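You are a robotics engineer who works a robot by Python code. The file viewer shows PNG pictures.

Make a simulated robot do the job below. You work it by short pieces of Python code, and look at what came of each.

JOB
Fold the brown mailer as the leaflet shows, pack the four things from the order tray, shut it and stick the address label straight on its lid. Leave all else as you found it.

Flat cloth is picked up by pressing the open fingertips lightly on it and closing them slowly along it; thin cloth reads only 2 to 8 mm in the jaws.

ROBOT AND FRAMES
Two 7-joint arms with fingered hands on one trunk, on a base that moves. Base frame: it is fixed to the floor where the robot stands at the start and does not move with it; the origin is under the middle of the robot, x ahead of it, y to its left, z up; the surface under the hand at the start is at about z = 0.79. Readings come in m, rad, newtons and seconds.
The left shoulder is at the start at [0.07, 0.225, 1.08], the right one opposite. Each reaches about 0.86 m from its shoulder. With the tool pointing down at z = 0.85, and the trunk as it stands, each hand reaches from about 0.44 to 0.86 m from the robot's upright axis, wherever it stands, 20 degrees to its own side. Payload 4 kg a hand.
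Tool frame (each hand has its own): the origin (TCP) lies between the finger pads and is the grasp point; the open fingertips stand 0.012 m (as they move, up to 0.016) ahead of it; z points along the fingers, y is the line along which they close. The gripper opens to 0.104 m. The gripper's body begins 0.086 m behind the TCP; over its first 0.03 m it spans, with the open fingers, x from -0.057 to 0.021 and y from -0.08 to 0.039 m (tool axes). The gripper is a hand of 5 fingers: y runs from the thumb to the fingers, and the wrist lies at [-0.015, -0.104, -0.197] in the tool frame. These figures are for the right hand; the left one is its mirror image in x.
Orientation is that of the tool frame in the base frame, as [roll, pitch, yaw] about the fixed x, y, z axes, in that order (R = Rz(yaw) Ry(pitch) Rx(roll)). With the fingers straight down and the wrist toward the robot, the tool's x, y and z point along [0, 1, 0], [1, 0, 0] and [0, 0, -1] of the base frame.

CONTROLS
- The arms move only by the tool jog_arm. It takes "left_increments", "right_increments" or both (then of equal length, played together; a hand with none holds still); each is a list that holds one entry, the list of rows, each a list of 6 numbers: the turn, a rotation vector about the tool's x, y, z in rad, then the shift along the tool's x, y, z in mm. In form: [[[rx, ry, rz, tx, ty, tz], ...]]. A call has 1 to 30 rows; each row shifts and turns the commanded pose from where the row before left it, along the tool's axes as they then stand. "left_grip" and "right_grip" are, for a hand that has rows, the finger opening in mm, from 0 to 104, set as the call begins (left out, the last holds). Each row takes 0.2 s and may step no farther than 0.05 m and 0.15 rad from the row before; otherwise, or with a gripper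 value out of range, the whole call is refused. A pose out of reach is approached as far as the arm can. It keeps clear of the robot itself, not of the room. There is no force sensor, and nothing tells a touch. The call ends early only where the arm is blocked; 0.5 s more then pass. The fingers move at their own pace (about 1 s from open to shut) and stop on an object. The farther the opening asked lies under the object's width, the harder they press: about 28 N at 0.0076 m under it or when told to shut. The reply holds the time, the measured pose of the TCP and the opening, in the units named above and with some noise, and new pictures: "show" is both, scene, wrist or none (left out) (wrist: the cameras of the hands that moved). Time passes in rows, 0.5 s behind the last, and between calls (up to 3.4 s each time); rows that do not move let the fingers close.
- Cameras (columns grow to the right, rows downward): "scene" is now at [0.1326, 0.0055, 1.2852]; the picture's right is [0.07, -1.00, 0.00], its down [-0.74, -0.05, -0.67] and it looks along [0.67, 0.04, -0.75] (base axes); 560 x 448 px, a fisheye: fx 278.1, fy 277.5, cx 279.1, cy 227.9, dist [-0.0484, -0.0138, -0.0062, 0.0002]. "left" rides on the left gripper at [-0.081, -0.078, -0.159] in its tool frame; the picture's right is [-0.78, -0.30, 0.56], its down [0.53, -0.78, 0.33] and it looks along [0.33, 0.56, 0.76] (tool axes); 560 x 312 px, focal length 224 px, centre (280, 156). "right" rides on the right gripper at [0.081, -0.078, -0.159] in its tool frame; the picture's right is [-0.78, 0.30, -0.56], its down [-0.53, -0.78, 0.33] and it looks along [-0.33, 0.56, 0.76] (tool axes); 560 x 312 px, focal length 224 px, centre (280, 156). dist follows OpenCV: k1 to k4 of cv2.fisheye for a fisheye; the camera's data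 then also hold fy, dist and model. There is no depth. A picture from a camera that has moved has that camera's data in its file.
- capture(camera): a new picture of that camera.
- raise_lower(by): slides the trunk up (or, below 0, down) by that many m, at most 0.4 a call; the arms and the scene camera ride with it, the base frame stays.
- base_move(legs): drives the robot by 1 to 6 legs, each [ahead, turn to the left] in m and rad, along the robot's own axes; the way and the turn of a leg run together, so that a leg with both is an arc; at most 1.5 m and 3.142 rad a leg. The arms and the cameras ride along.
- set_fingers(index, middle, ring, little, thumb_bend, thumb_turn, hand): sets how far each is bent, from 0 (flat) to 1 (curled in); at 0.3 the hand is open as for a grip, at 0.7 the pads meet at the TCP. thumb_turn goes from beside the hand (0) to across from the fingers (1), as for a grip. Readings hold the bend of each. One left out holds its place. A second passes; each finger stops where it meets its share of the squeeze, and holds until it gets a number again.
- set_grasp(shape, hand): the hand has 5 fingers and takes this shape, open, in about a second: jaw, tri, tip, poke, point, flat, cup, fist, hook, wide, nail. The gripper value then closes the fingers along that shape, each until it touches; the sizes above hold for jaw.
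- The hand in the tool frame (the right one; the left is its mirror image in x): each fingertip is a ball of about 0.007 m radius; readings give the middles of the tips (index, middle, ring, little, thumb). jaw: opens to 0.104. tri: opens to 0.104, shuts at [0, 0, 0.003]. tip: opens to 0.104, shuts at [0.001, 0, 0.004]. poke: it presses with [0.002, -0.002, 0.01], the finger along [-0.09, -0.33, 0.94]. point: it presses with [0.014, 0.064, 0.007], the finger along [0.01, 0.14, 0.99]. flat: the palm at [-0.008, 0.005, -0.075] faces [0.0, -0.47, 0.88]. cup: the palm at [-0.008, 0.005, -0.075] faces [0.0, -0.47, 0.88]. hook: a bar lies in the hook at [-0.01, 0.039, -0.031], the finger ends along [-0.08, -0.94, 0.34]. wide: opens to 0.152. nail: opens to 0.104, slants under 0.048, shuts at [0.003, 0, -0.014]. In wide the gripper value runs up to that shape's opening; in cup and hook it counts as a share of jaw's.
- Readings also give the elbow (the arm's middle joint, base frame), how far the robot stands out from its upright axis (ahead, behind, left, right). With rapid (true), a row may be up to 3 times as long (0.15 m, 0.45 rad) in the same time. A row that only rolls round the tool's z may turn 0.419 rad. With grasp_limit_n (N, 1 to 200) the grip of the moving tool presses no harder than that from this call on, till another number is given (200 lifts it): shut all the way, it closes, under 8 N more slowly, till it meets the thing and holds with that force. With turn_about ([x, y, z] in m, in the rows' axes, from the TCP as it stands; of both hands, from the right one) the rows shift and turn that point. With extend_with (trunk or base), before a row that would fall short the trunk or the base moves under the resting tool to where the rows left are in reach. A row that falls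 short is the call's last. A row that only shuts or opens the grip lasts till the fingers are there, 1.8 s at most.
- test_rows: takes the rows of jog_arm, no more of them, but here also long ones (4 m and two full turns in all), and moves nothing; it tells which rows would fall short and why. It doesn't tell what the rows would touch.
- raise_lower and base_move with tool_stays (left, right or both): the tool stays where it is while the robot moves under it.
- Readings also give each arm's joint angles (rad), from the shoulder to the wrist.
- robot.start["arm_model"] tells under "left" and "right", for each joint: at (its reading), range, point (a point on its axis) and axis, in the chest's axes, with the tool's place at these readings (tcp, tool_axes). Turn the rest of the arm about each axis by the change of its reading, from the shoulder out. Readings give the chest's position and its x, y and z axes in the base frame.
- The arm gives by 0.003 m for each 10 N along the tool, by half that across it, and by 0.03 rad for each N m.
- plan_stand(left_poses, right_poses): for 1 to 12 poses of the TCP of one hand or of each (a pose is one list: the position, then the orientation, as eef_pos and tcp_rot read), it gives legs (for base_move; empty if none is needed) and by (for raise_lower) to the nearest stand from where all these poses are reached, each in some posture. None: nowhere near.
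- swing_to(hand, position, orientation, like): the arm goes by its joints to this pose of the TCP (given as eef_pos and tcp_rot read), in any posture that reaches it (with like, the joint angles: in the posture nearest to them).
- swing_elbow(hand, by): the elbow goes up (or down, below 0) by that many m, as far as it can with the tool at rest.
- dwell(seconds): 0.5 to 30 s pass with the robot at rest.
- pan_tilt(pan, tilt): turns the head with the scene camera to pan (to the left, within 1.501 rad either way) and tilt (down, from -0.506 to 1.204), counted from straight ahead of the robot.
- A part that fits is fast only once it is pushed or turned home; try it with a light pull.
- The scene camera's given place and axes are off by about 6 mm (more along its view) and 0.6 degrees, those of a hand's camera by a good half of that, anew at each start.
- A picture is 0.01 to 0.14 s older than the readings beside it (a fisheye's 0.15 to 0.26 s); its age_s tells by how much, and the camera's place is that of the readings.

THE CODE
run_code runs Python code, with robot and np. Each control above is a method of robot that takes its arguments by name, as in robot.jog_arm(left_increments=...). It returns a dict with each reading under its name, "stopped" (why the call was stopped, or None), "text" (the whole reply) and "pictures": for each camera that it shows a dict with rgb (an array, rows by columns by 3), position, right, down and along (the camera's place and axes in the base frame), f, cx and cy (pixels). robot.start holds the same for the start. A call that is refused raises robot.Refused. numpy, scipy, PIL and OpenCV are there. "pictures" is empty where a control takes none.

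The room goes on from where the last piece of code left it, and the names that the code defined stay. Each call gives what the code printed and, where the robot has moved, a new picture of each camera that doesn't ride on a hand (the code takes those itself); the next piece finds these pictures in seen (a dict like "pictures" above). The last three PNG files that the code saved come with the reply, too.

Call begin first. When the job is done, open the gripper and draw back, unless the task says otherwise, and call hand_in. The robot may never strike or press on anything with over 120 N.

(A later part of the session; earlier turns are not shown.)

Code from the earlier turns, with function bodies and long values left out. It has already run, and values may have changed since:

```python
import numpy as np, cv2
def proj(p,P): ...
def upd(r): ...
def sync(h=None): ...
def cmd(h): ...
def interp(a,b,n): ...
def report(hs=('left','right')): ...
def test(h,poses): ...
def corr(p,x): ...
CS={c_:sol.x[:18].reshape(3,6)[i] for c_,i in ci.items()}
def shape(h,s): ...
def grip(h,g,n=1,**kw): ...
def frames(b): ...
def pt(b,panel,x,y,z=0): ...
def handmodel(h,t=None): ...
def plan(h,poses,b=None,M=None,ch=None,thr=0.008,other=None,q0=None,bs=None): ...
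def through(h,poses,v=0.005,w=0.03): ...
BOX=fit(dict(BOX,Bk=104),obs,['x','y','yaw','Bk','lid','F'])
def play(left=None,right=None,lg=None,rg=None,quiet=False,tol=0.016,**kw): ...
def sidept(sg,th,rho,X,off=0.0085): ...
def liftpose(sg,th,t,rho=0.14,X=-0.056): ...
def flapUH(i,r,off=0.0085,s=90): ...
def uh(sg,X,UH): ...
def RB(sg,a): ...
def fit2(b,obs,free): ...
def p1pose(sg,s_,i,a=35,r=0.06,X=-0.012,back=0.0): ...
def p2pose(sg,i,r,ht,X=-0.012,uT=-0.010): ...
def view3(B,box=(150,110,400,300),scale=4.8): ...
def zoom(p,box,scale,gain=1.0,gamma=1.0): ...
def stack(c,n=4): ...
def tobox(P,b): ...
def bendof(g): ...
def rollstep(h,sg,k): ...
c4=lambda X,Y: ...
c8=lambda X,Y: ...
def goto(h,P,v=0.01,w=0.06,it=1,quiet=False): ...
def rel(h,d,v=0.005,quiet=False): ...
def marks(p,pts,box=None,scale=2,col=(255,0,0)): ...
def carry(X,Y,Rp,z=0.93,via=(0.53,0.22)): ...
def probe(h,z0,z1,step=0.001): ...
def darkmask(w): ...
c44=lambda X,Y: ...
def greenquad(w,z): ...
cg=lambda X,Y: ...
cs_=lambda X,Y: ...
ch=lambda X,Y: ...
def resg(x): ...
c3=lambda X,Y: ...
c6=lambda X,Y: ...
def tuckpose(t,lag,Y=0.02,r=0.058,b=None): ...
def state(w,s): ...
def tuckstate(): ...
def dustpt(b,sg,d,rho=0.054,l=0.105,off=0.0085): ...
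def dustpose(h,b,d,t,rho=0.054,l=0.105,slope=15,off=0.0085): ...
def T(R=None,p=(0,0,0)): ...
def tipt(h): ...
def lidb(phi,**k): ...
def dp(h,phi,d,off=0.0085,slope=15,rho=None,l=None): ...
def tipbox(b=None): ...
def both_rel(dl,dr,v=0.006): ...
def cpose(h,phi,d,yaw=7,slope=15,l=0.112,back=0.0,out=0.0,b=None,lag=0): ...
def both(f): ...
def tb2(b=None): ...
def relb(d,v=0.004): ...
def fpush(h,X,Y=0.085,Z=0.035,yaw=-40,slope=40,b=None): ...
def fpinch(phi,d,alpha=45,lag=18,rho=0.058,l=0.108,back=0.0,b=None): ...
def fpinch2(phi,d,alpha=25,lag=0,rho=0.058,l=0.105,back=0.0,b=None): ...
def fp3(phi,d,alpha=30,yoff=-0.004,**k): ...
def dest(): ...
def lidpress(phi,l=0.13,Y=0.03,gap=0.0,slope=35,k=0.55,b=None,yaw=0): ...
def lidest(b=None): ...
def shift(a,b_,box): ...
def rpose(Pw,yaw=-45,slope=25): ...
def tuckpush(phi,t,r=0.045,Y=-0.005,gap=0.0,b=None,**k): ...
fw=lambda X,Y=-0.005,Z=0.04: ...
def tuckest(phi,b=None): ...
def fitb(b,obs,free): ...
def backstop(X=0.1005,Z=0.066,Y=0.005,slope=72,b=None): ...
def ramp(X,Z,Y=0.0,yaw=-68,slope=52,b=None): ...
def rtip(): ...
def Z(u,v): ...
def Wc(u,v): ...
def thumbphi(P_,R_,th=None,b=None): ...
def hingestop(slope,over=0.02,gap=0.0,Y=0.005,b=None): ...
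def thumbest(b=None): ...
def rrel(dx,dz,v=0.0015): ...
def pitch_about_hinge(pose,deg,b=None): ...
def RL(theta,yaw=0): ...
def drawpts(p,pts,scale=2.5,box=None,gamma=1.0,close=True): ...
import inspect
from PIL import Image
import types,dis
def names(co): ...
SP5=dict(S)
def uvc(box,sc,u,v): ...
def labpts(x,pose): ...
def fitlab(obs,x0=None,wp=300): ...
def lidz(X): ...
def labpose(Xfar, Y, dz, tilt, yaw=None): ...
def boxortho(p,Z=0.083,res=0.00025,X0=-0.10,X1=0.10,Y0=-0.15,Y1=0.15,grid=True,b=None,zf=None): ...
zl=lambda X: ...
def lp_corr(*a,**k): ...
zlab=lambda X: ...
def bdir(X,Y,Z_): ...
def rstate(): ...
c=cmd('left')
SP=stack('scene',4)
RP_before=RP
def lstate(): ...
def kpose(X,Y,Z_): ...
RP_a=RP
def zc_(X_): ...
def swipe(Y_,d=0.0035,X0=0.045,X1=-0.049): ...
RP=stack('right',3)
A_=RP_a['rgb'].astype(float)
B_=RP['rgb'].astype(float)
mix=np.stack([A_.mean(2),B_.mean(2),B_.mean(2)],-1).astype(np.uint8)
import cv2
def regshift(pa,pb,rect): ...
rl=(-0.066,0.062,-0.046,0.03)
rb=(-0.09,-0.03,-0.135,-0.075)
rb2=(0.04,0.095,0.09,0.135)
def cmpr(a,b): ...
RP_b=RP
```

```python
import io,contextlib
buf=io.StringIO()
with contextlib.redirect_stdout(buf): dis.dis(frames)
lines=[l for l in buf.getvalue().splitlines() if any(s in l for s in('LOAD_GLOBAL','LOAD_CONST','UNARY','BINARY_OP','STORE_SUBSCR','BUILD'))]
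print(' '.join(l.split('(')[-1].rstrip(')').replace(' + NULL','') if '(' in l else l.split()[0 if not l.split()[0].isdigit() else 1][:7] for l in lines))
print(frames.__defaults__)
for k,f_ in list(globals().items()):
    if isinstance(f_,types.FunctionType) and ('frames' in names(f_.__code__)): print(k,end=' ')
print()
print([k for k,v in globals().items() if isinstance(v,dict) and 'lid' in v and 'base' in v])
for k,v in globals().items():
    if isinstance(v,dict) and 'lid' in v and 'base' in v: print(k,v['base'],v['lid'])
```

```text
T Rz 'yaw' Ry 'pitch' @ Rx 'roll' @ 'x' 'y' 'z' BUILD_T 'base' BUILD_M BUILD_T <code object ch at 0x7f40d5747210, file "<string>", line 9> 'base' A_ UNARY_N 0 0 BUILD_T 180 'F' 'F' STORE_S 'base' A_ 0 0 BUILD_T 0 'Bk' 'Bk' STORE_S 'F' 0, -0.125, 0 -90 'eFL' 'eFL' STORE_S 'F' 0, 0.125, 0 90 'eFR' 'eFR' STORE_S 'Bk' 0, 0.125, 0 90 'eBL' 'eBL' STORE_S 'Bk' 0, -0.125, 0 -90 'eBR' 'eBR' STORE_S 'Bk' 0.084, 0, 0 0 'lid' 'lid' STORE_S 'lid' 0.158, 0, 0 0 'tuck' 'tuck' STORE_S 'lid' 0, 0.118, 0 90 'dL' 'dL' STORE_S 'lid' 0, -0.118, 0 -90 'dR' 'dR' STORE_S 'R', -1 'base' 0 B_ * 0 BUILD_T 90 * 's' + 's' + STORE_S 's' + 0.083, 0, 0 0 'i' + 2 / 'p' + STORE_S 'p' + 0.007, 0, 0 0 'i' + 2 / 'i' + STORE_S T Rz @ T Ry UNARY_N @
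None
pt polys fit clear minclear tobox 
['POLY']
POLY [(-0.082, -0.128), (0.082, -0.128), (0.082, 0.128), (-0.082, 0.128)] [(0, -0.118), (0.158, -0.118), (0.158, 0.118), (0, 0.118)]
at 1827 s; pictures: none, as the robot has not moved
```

```python
A_=0.082; B_=0.128
print(pt(BOX,'lid',0.025,0,-0.0015),'was [0.6026 -0.1619 0.8761]', pt(BOX,'base',0.058,0,0.085),'was [0.6022 -0.1619 0.8765]')
assert np.allclose(pt(BOX,'base',0.058,0,0.085),[0.6022,-0.1619,0.8765],atol=2e-4)
swipe(0.008); swipe(-0.044)
play(left=through('left',[kpose(-0.02,-0.0,0.19)],v=0.012),quiet=True)
RP_c=stack('right',4); cmpr(RP_b,RP_c); cmpr(RP_before,RP_c)
imA=RP_before['rgb'].astype(float); imB=RP_c['rgb'].astype(float)
mix=np.stack([imA.mean(2),imB.mean(2),imB.mean(2)],-1).astype(np.uint8)
Image.fromarray(mix).crop((180,0,400,170)).resize((1100,850),Image.BICUBIC).save('r.png')
```

```text
[ 0.6026 -0.1619  0.8761] was [0.6026 -0.1619 0.8761] [ 0.6022 -0.1619  0.8765] was [0.6022 -0.1619 0.8765]
(array([0.0465, 0.0077, 0.0919]), 'finger', array([ 0.3,  0.5, -0.3]), 'arm', array([ 1. , -0.5,  2.4]))
(array([0.0168, 0.0083, 0.091 ]), 'finger', array([ 0.3,  0.5, -0.3]), 'arm', array([2.6, 0.3, 2.6]))
(array([-0.0165,  0.007 ,  0.0903]), 'finger', array([ 0.5, -1.2, -0.3]), 'arm', array([ 2.5, -1.2,  2.8]))
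(array([-0.044 ,  0.0083,  0.0884]), 'finger', array([0.8, 3.1, 0.5]), 'arm', array([ 2. , -0.2,  2.9]))
(array([ 0.0461, -0.0445,  0.0925]), 'finger', array([0.3, 0.9, 0.1]), 'arm', array([ 0.3, -0.8,  3.4]))
(array([ 0.0139, -0.0448,  0.0915]), 'finger', array([-1. , -1.5, -0.3]), 'arm', array([1.7, 0.4, 3. ]))
(array([-0.0202, -0.0447,  0.0905]), 'finger', array([-0.9, -2.7, -1.1]), 'arm', array([0.1, 0.2, 2.2]))
(array([-0.0431, -0.0437,  0.0886]), 'finger', array([0.4, 3.8, 0.5]), 'arm', array([2.2, 0.2, 3.2]))
label dX -0.08 dY 0.06 mm rot -0.03 | box front right dX -0.07 dY 0.01 mm rot 0.06 | back left dX 0.07 dY 0.16 mm rot -0.06
label dX 0.25 dY 0.01 mm rot -0.07 | box front right dX 0.00 dY -0.17 mm rot -0.09 | back left dX 0.44 dY 0.00 mm rot -0.04
at 1853 s; pictures: scene, r.png
```

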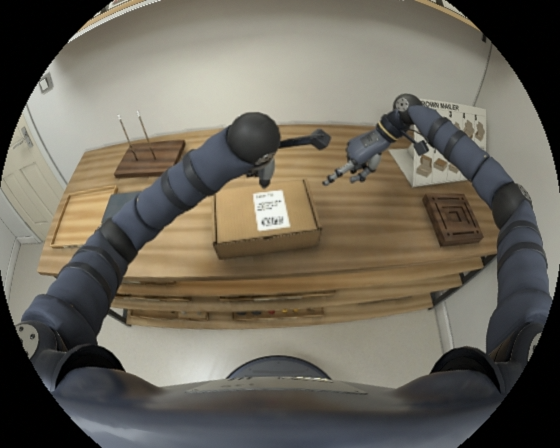

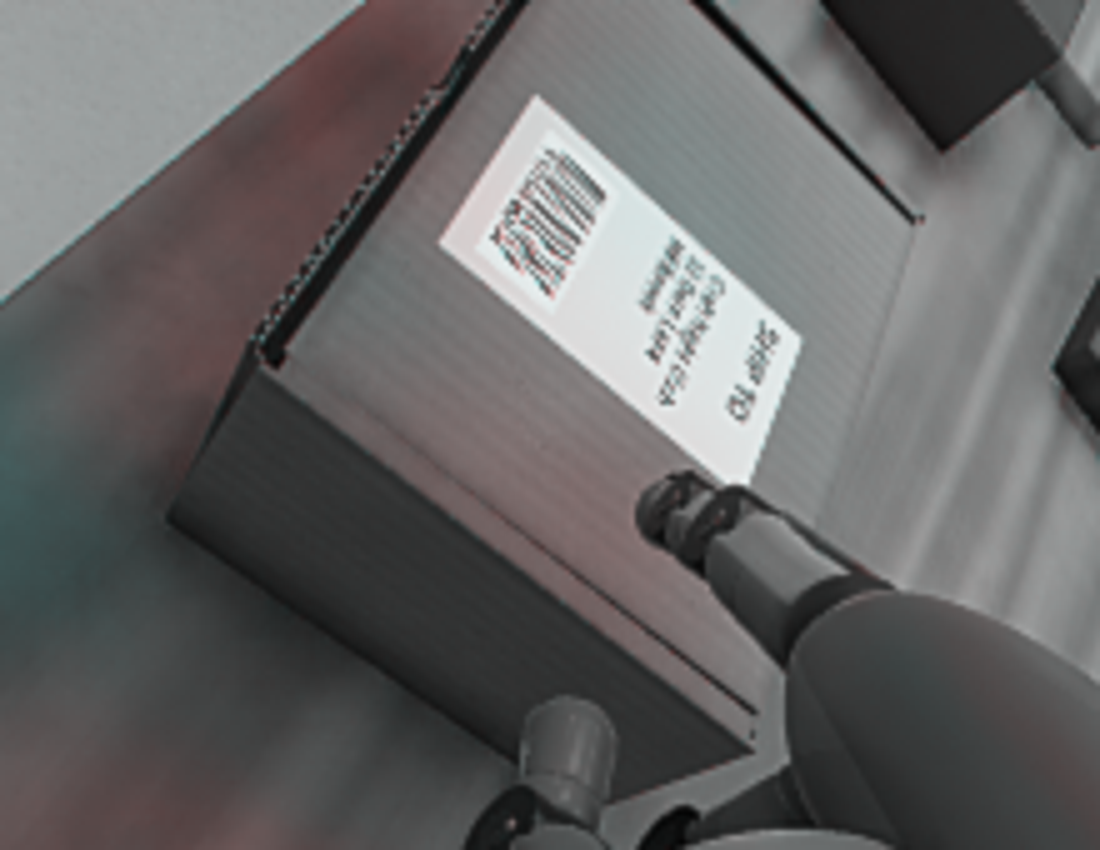

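```python
PL=(np.array([0.46,0.10,1.03]),RL(15,0))
print(test('left',[PL]))
play(left=through('left',[PL],v=0.02,w=0.05),quiet=True)
c=cmd('right')
PR1=(c[0]+np.array([-0.02,-0.02,0.07]),c[1])
print(test('right',[PR1]))
play(right=through('right',[PR1],v=0.015),quiet=True)
PR2=(np.array([0.46,-0.42,1.03]),RL(15,20))
print(test('right',[PR2]))
plan('right',interp(PR1,PR2,6),b=BOX,M=handmodel('right'))
print(robot.start.keys())
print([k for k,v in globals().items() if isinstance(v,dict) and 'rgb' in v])
SP=stack('scene',3)
drawpts(SP,[],2.5).save('s.png')
```

```text
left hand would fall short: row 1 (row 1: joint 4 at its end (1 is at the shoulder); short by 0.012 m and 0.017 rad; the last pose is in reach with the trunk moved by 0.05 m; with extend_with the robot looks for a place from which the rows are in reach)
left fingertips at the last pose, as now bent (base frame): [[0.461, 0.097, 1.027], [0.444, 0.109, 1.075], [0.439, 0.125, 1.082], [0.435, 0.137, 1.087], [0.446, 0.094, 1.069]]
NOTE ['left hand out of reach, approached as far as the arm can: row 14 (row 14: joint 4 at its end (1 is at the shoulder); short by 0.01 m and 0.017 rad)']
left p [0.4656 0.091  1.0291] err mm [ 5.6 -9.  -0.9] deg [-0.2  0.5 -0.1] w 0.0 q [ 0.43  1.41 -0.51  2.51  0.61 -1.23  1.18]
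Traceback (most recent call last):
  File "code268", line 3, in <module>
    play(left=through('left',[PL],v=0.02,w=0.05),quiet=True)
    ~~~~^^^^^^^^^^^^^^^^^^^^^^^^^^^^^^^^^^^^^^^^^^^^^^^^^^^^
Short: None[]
at 1856 s; pictures: scene
```

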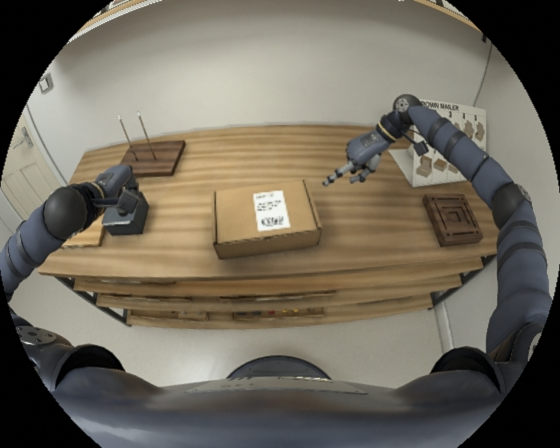

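```python
sync('left')
rel('left',[0.02,0.0,0.0],v=0.01,quiet=True)
shape('left','jaw'); grip('left',100,n=2)
c=cmd('right')
PR1=(c[0]+np.array([-0.02,-0.02,0.07]),c[1])
tt=test('right',[PR1]); print(tt)
if tt.startswith('every'): play(right=through('right',[PR1],v=0.015),quiet=True)
PR2=(np.array([0.50,-0.42,1.03]),RL(15,20))
print(test('right',[PR2]))
plan('right',interp(PR1,PR2,6),b=BOX,M=handmodel('right'))
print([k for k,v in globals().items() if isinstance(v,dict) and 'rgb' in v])
Image.fromarray(robot.start['pictures']['scene']['rgb']).resize((1400,1120),Image.BICUBIC).save('s.png')
```

```text
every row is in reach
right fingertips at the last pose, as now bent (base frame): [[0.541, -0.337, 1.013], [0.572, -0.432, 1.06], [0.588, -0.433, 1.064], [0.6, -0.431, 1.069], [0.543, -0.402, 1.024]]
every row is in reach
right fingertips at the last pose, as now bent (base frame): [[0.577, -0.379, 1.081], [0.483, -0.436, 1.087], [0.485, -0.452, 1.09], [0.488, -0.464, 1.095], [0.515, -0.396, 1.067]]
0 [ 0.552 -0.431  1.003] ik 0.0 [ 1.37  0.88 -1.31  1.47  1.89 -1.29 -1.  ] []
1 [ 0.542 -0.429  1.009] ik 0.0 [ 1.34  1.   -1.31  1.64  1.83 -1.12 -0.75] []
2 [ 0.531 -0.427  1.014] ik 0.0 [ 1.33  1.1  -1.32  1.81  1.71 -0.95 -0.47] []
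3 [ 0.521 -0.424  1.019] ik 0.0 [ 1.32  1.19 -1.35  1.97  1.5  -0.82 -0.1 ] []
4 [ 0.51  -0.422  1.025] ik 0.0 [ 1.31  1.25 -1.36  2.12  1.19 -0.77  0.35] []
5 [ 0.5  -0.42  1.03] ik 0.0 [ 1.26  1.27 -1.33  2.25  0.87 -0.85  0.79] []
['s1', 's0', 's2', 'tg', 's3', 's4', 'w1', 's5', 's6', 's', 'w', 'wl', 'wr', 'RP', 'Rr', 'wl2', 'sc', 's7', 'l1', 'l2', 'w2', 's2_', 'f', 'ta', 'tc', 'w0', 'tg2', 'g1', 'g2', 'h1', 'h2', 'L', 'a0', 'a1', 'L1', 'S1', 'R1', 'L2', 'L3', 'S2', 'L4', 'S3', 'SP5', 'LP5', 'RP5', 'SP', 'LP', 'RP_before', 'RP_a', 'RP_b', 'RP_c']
at 1860 s; pictures: scene, s.png
```

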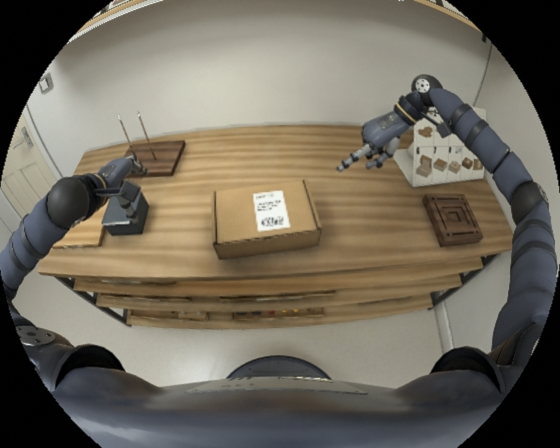

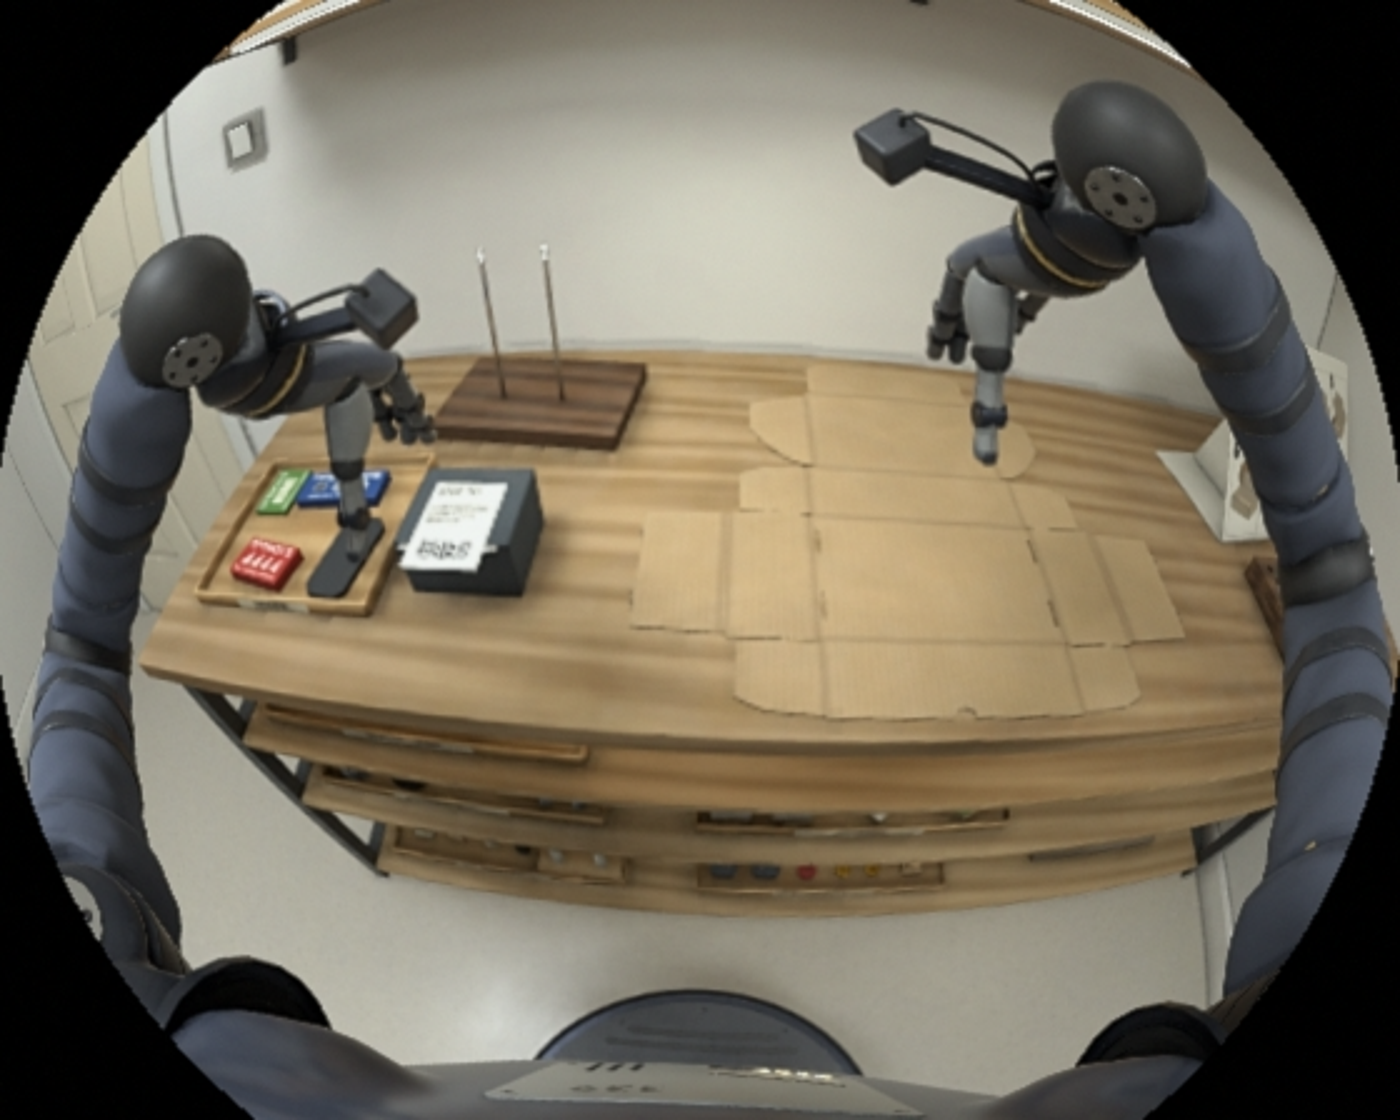

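```python
play(right=through('right',[PR2],v=0.015,w=0.08),quiet=True)
shape('right','jaw'); grip('right',100,n=2)
report()
SP=stack('scene',4)
st=robot.start['pictures']['scene']
try: st=corr(st,CS['scene'])
except Exception as e: print(e)
def topv(p,z=0.80):
    xs=np.arange(1.0,0.38,-0.001); ys=np.arange(0.70,-0.92,-0.001)
    XX,YY=np.meshgrid(xs,ys,indexing='ij'); Pw=np.stack([XX,YY,z+0*XX],-1).reshape(-1,3)
    uv=np.array(proj(p,Pw)); uv=uv if uv.shape[0]==len(Pw) else uv.T
    return cv2.remap(p['rgb'],uv[:,0].reshape(XX.shape).astype(np.float32),uv[:,1].reshape(XX.shape).astype(np.float32),cv2.INTER_CUBIC)
Image.fromarray(np.vstack([topv(st),topv(SP5)])).save('t.png')
drawpts(SP,[],2.5).save('s.png')
drawpts(SP5,[],9,(385,90,500,195)).save('lf.png')
```

```text
left p [0.484  0.0894 1.0286] err mm [-1.6 -1.6 -0.5] deg [0.1 0.1 0.1] w 0.095 q [ 0.52  1.34 -0.56  2.45  0.63 -1.26  1.12]
right p [ 0.5001 -0.4207  1.0331] err mm [ 0.1 -0.7  3.1] deg [-0.2 -0.5  0.1] w 0.0943 q [ 1.25  1.28 -1.31  2.26  0.87 -0.86  0.78]
at 1871 s; pictures: scene, t.png, s.png, lf.png
```

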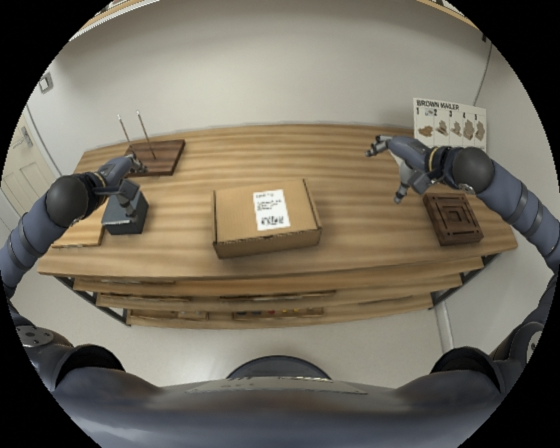

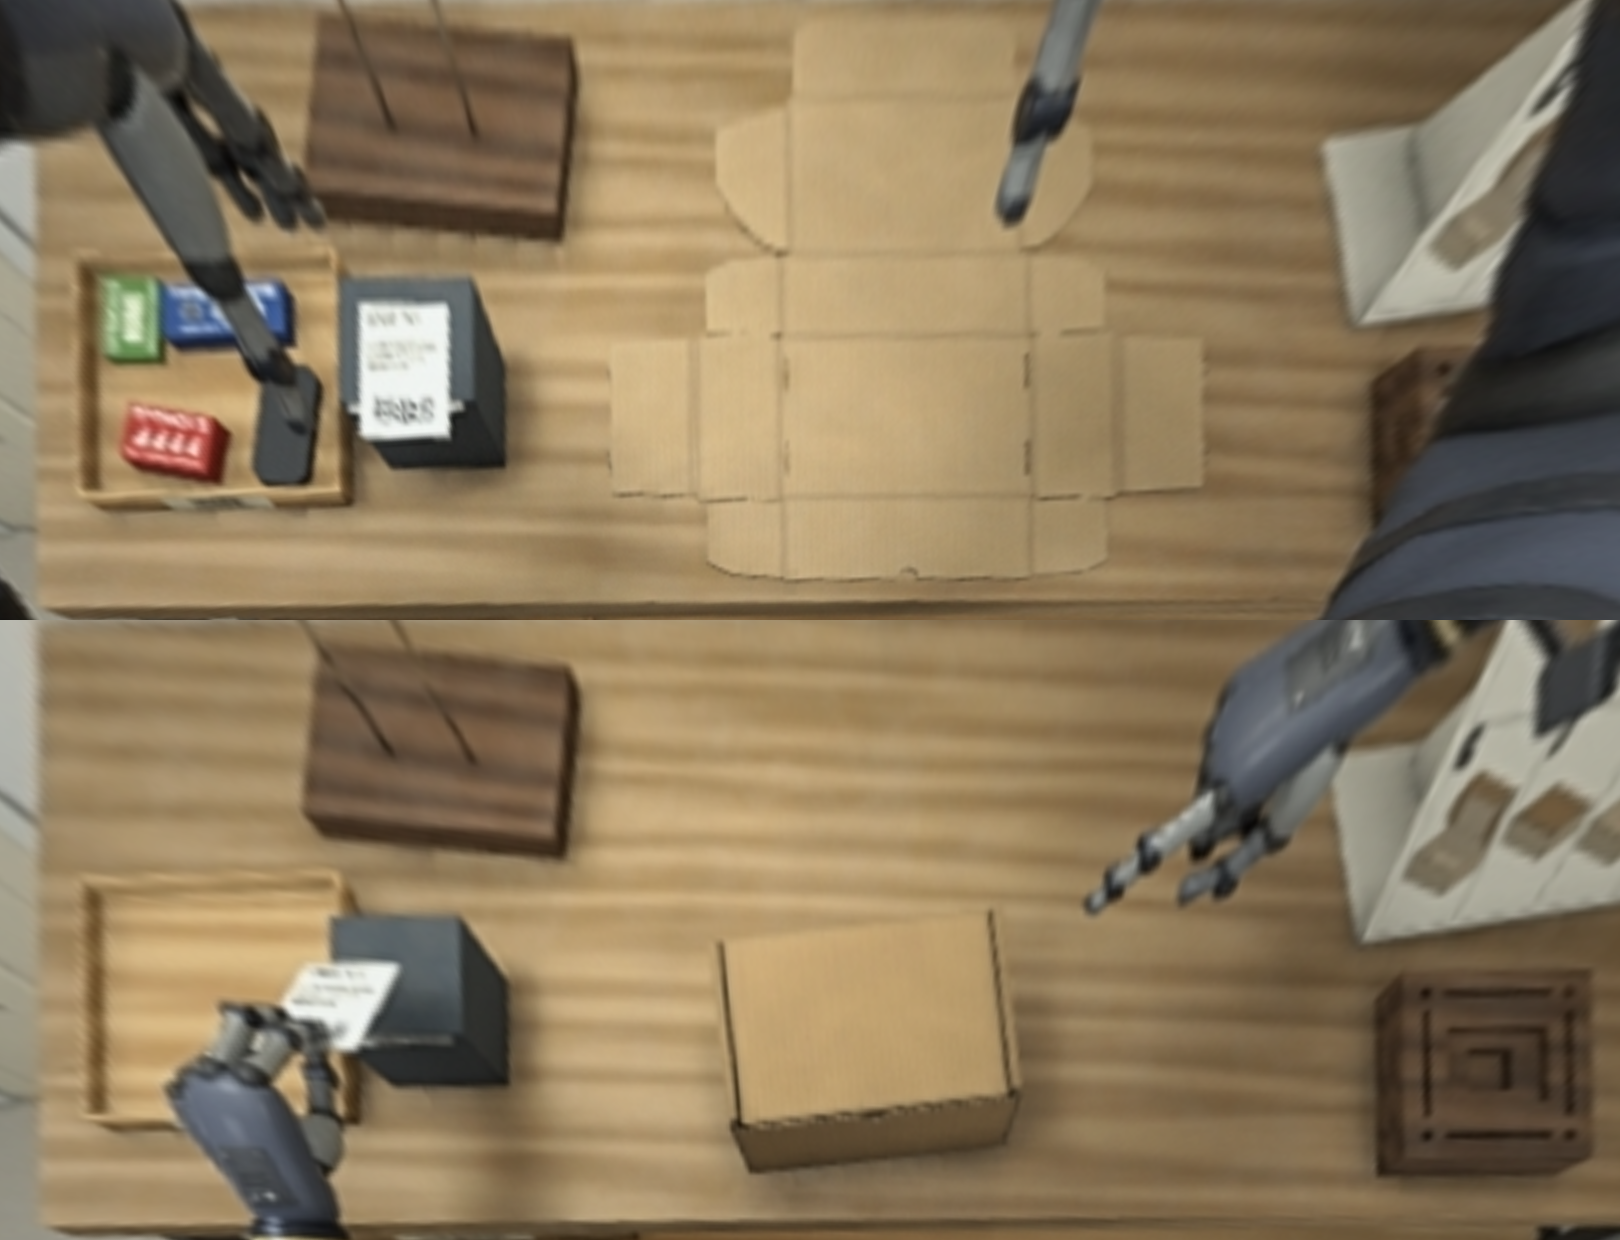

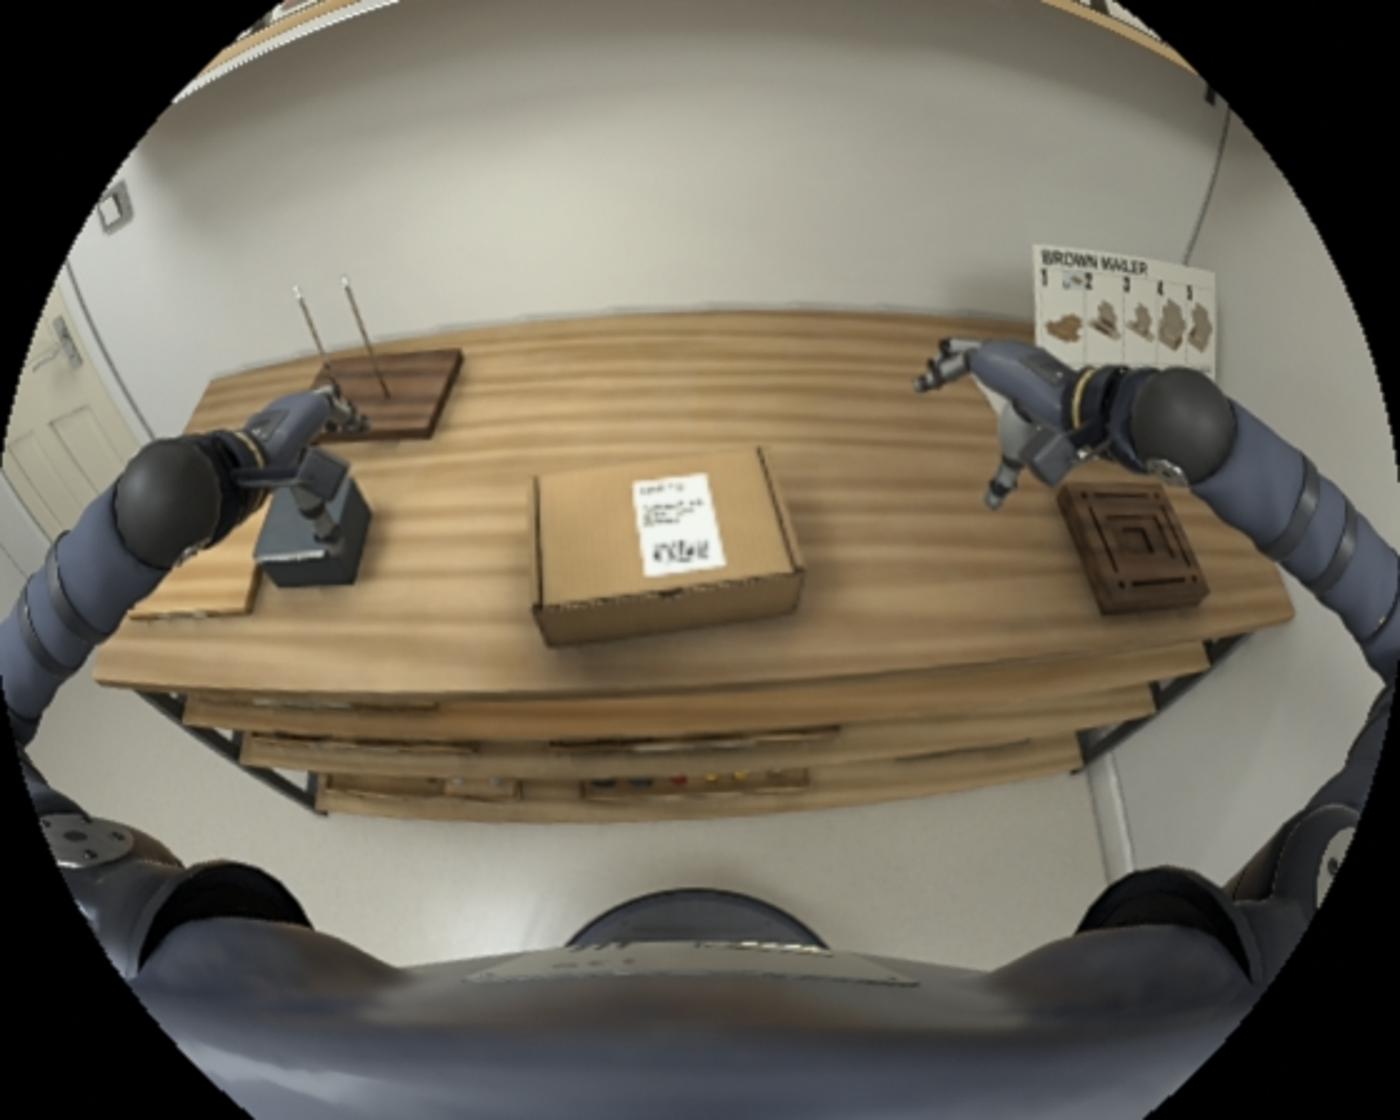

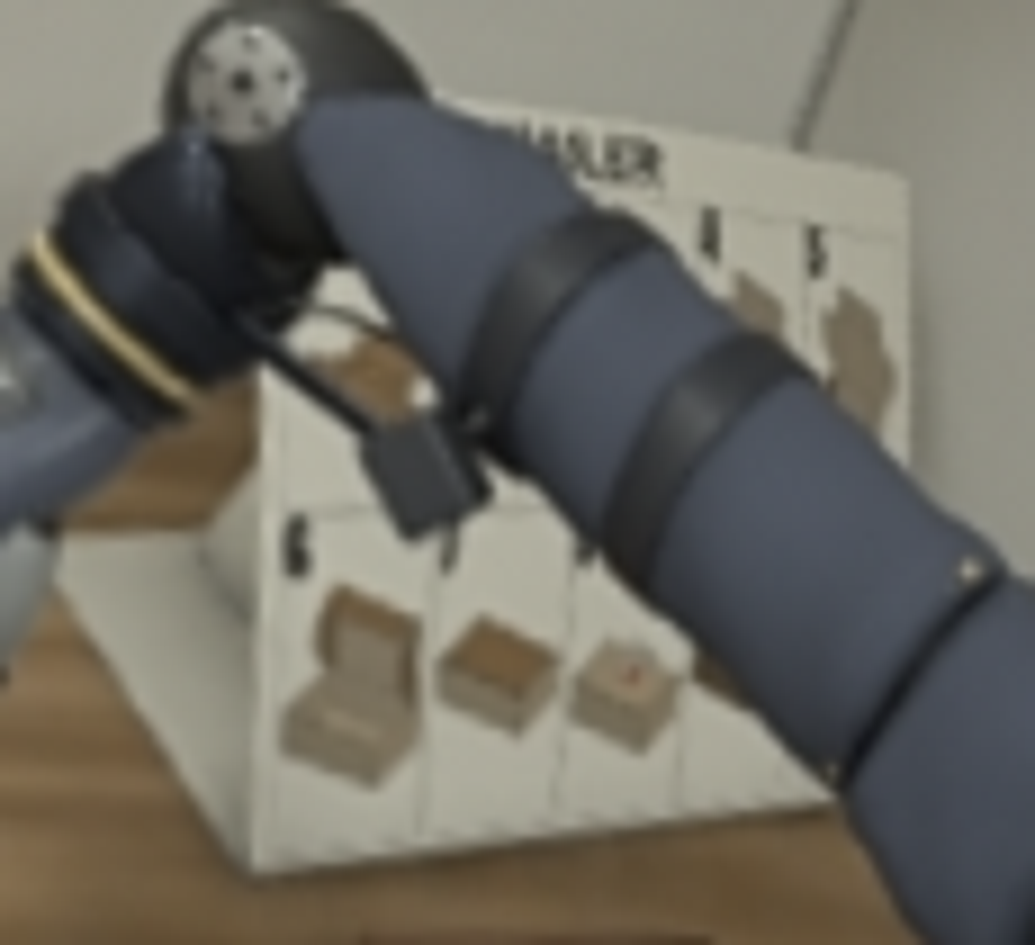

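```python
upd(robot.dwell(seconds=15))
SPe=stack('scene',5)
print('label',regshift(SP,SPe,(-0.066,0.062,-0.066,0.03)),'| box',regshift(SP,SPe,(-0.095,0.095,-0.14,0.14)))
Image.fromarray(boxortho(SPe,zf=zl)).save('o.png')
Image.fromarray(np.vstack([np.array(drawpts(stack('left',2),[],2)),np.array(drawpts(stack('right',2),[],2))])).save('w.png')
```

```text
label dX 0.00 dY -0.01 mm rot -0.00 | box dX 0.00 dY -0.00 mm rot -0.00
at 1886 s; pictures: scene, o.png, w.png
```

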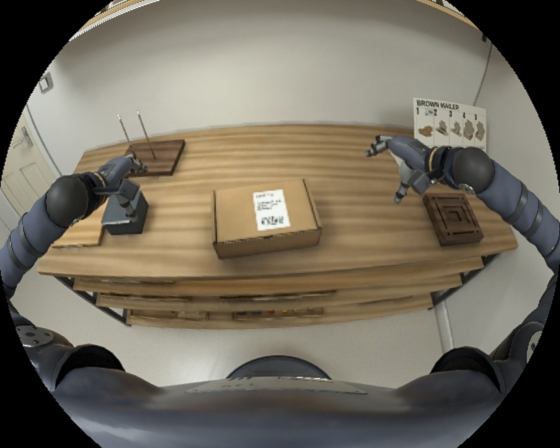

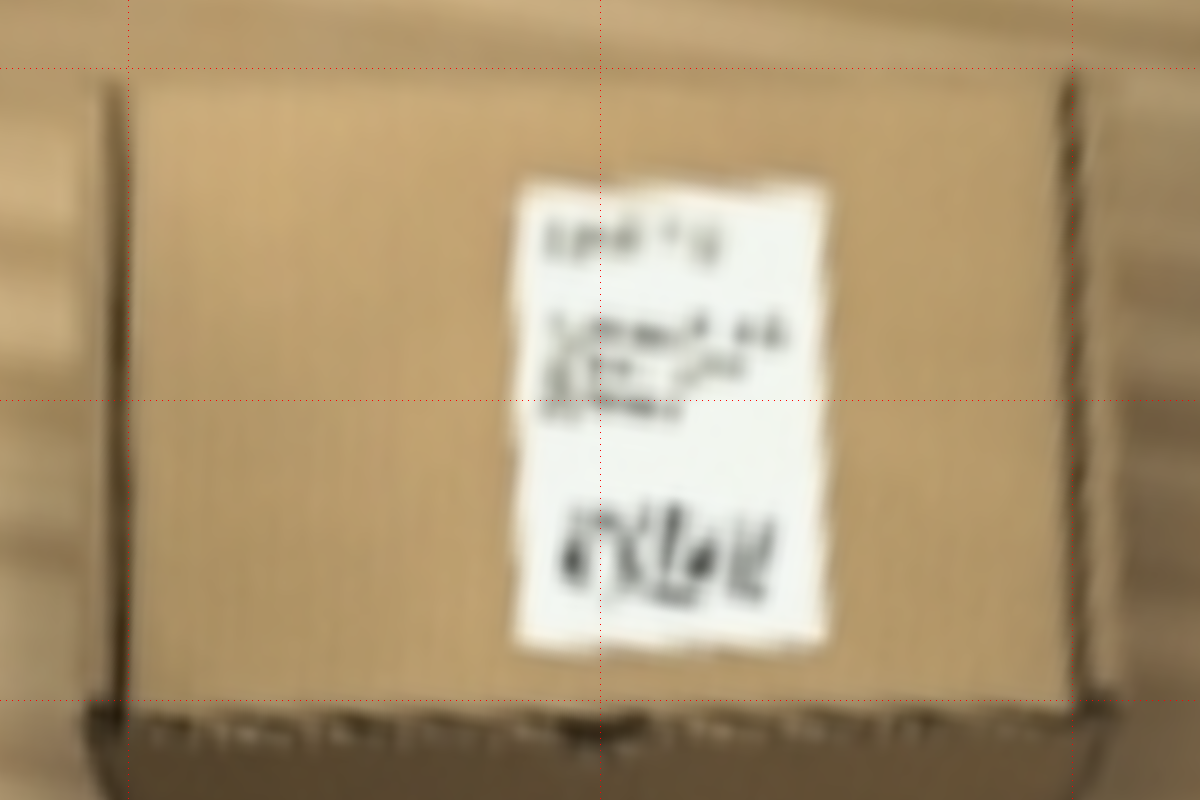

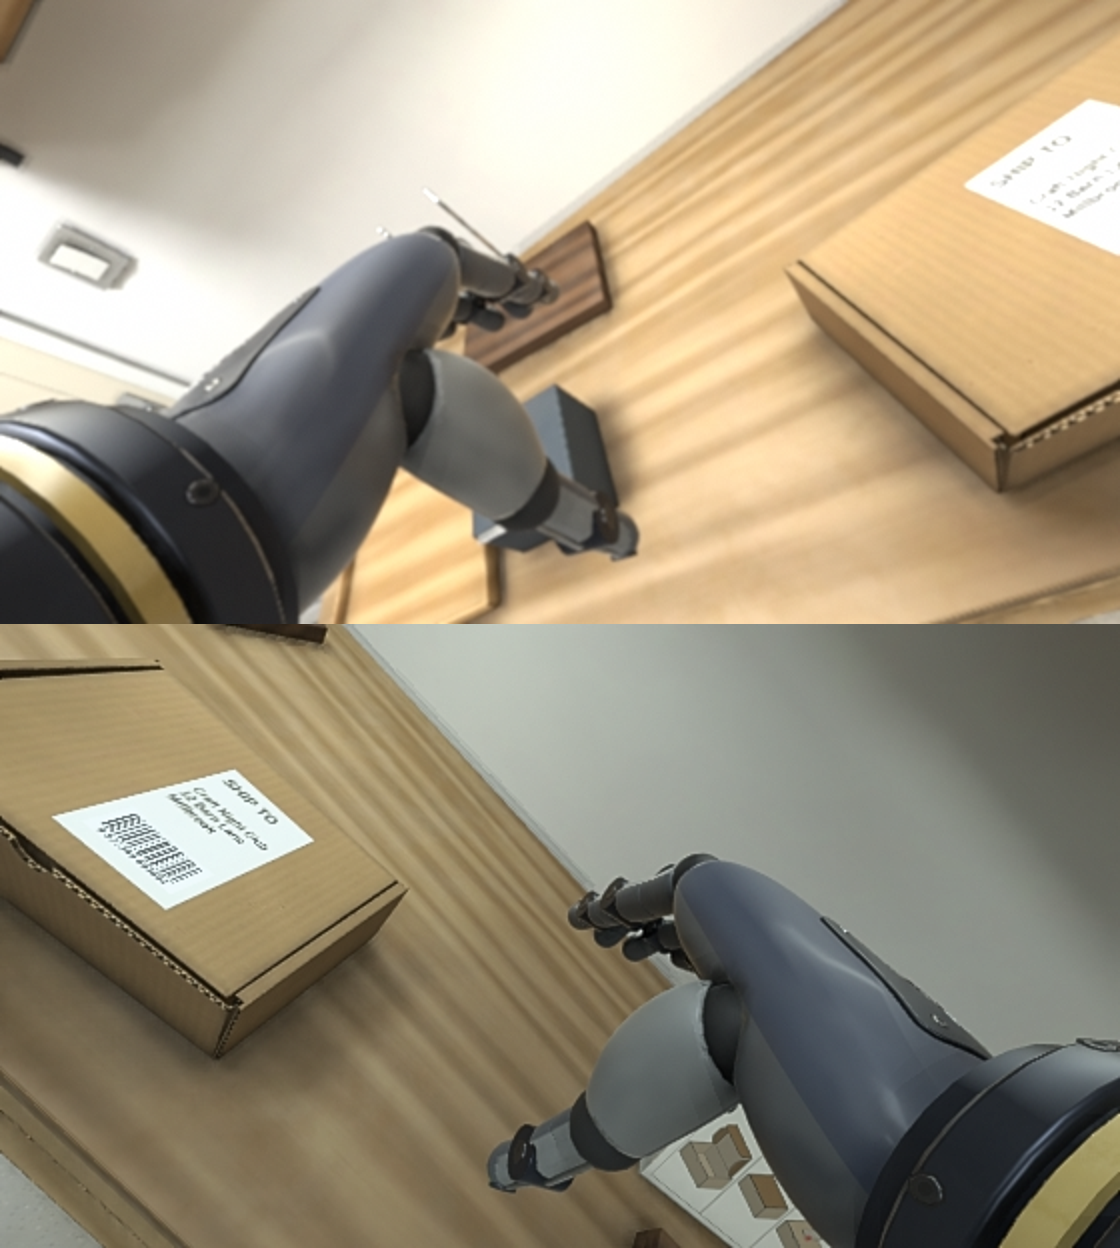

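Request:
hand_in()

```text
Handed in.
```

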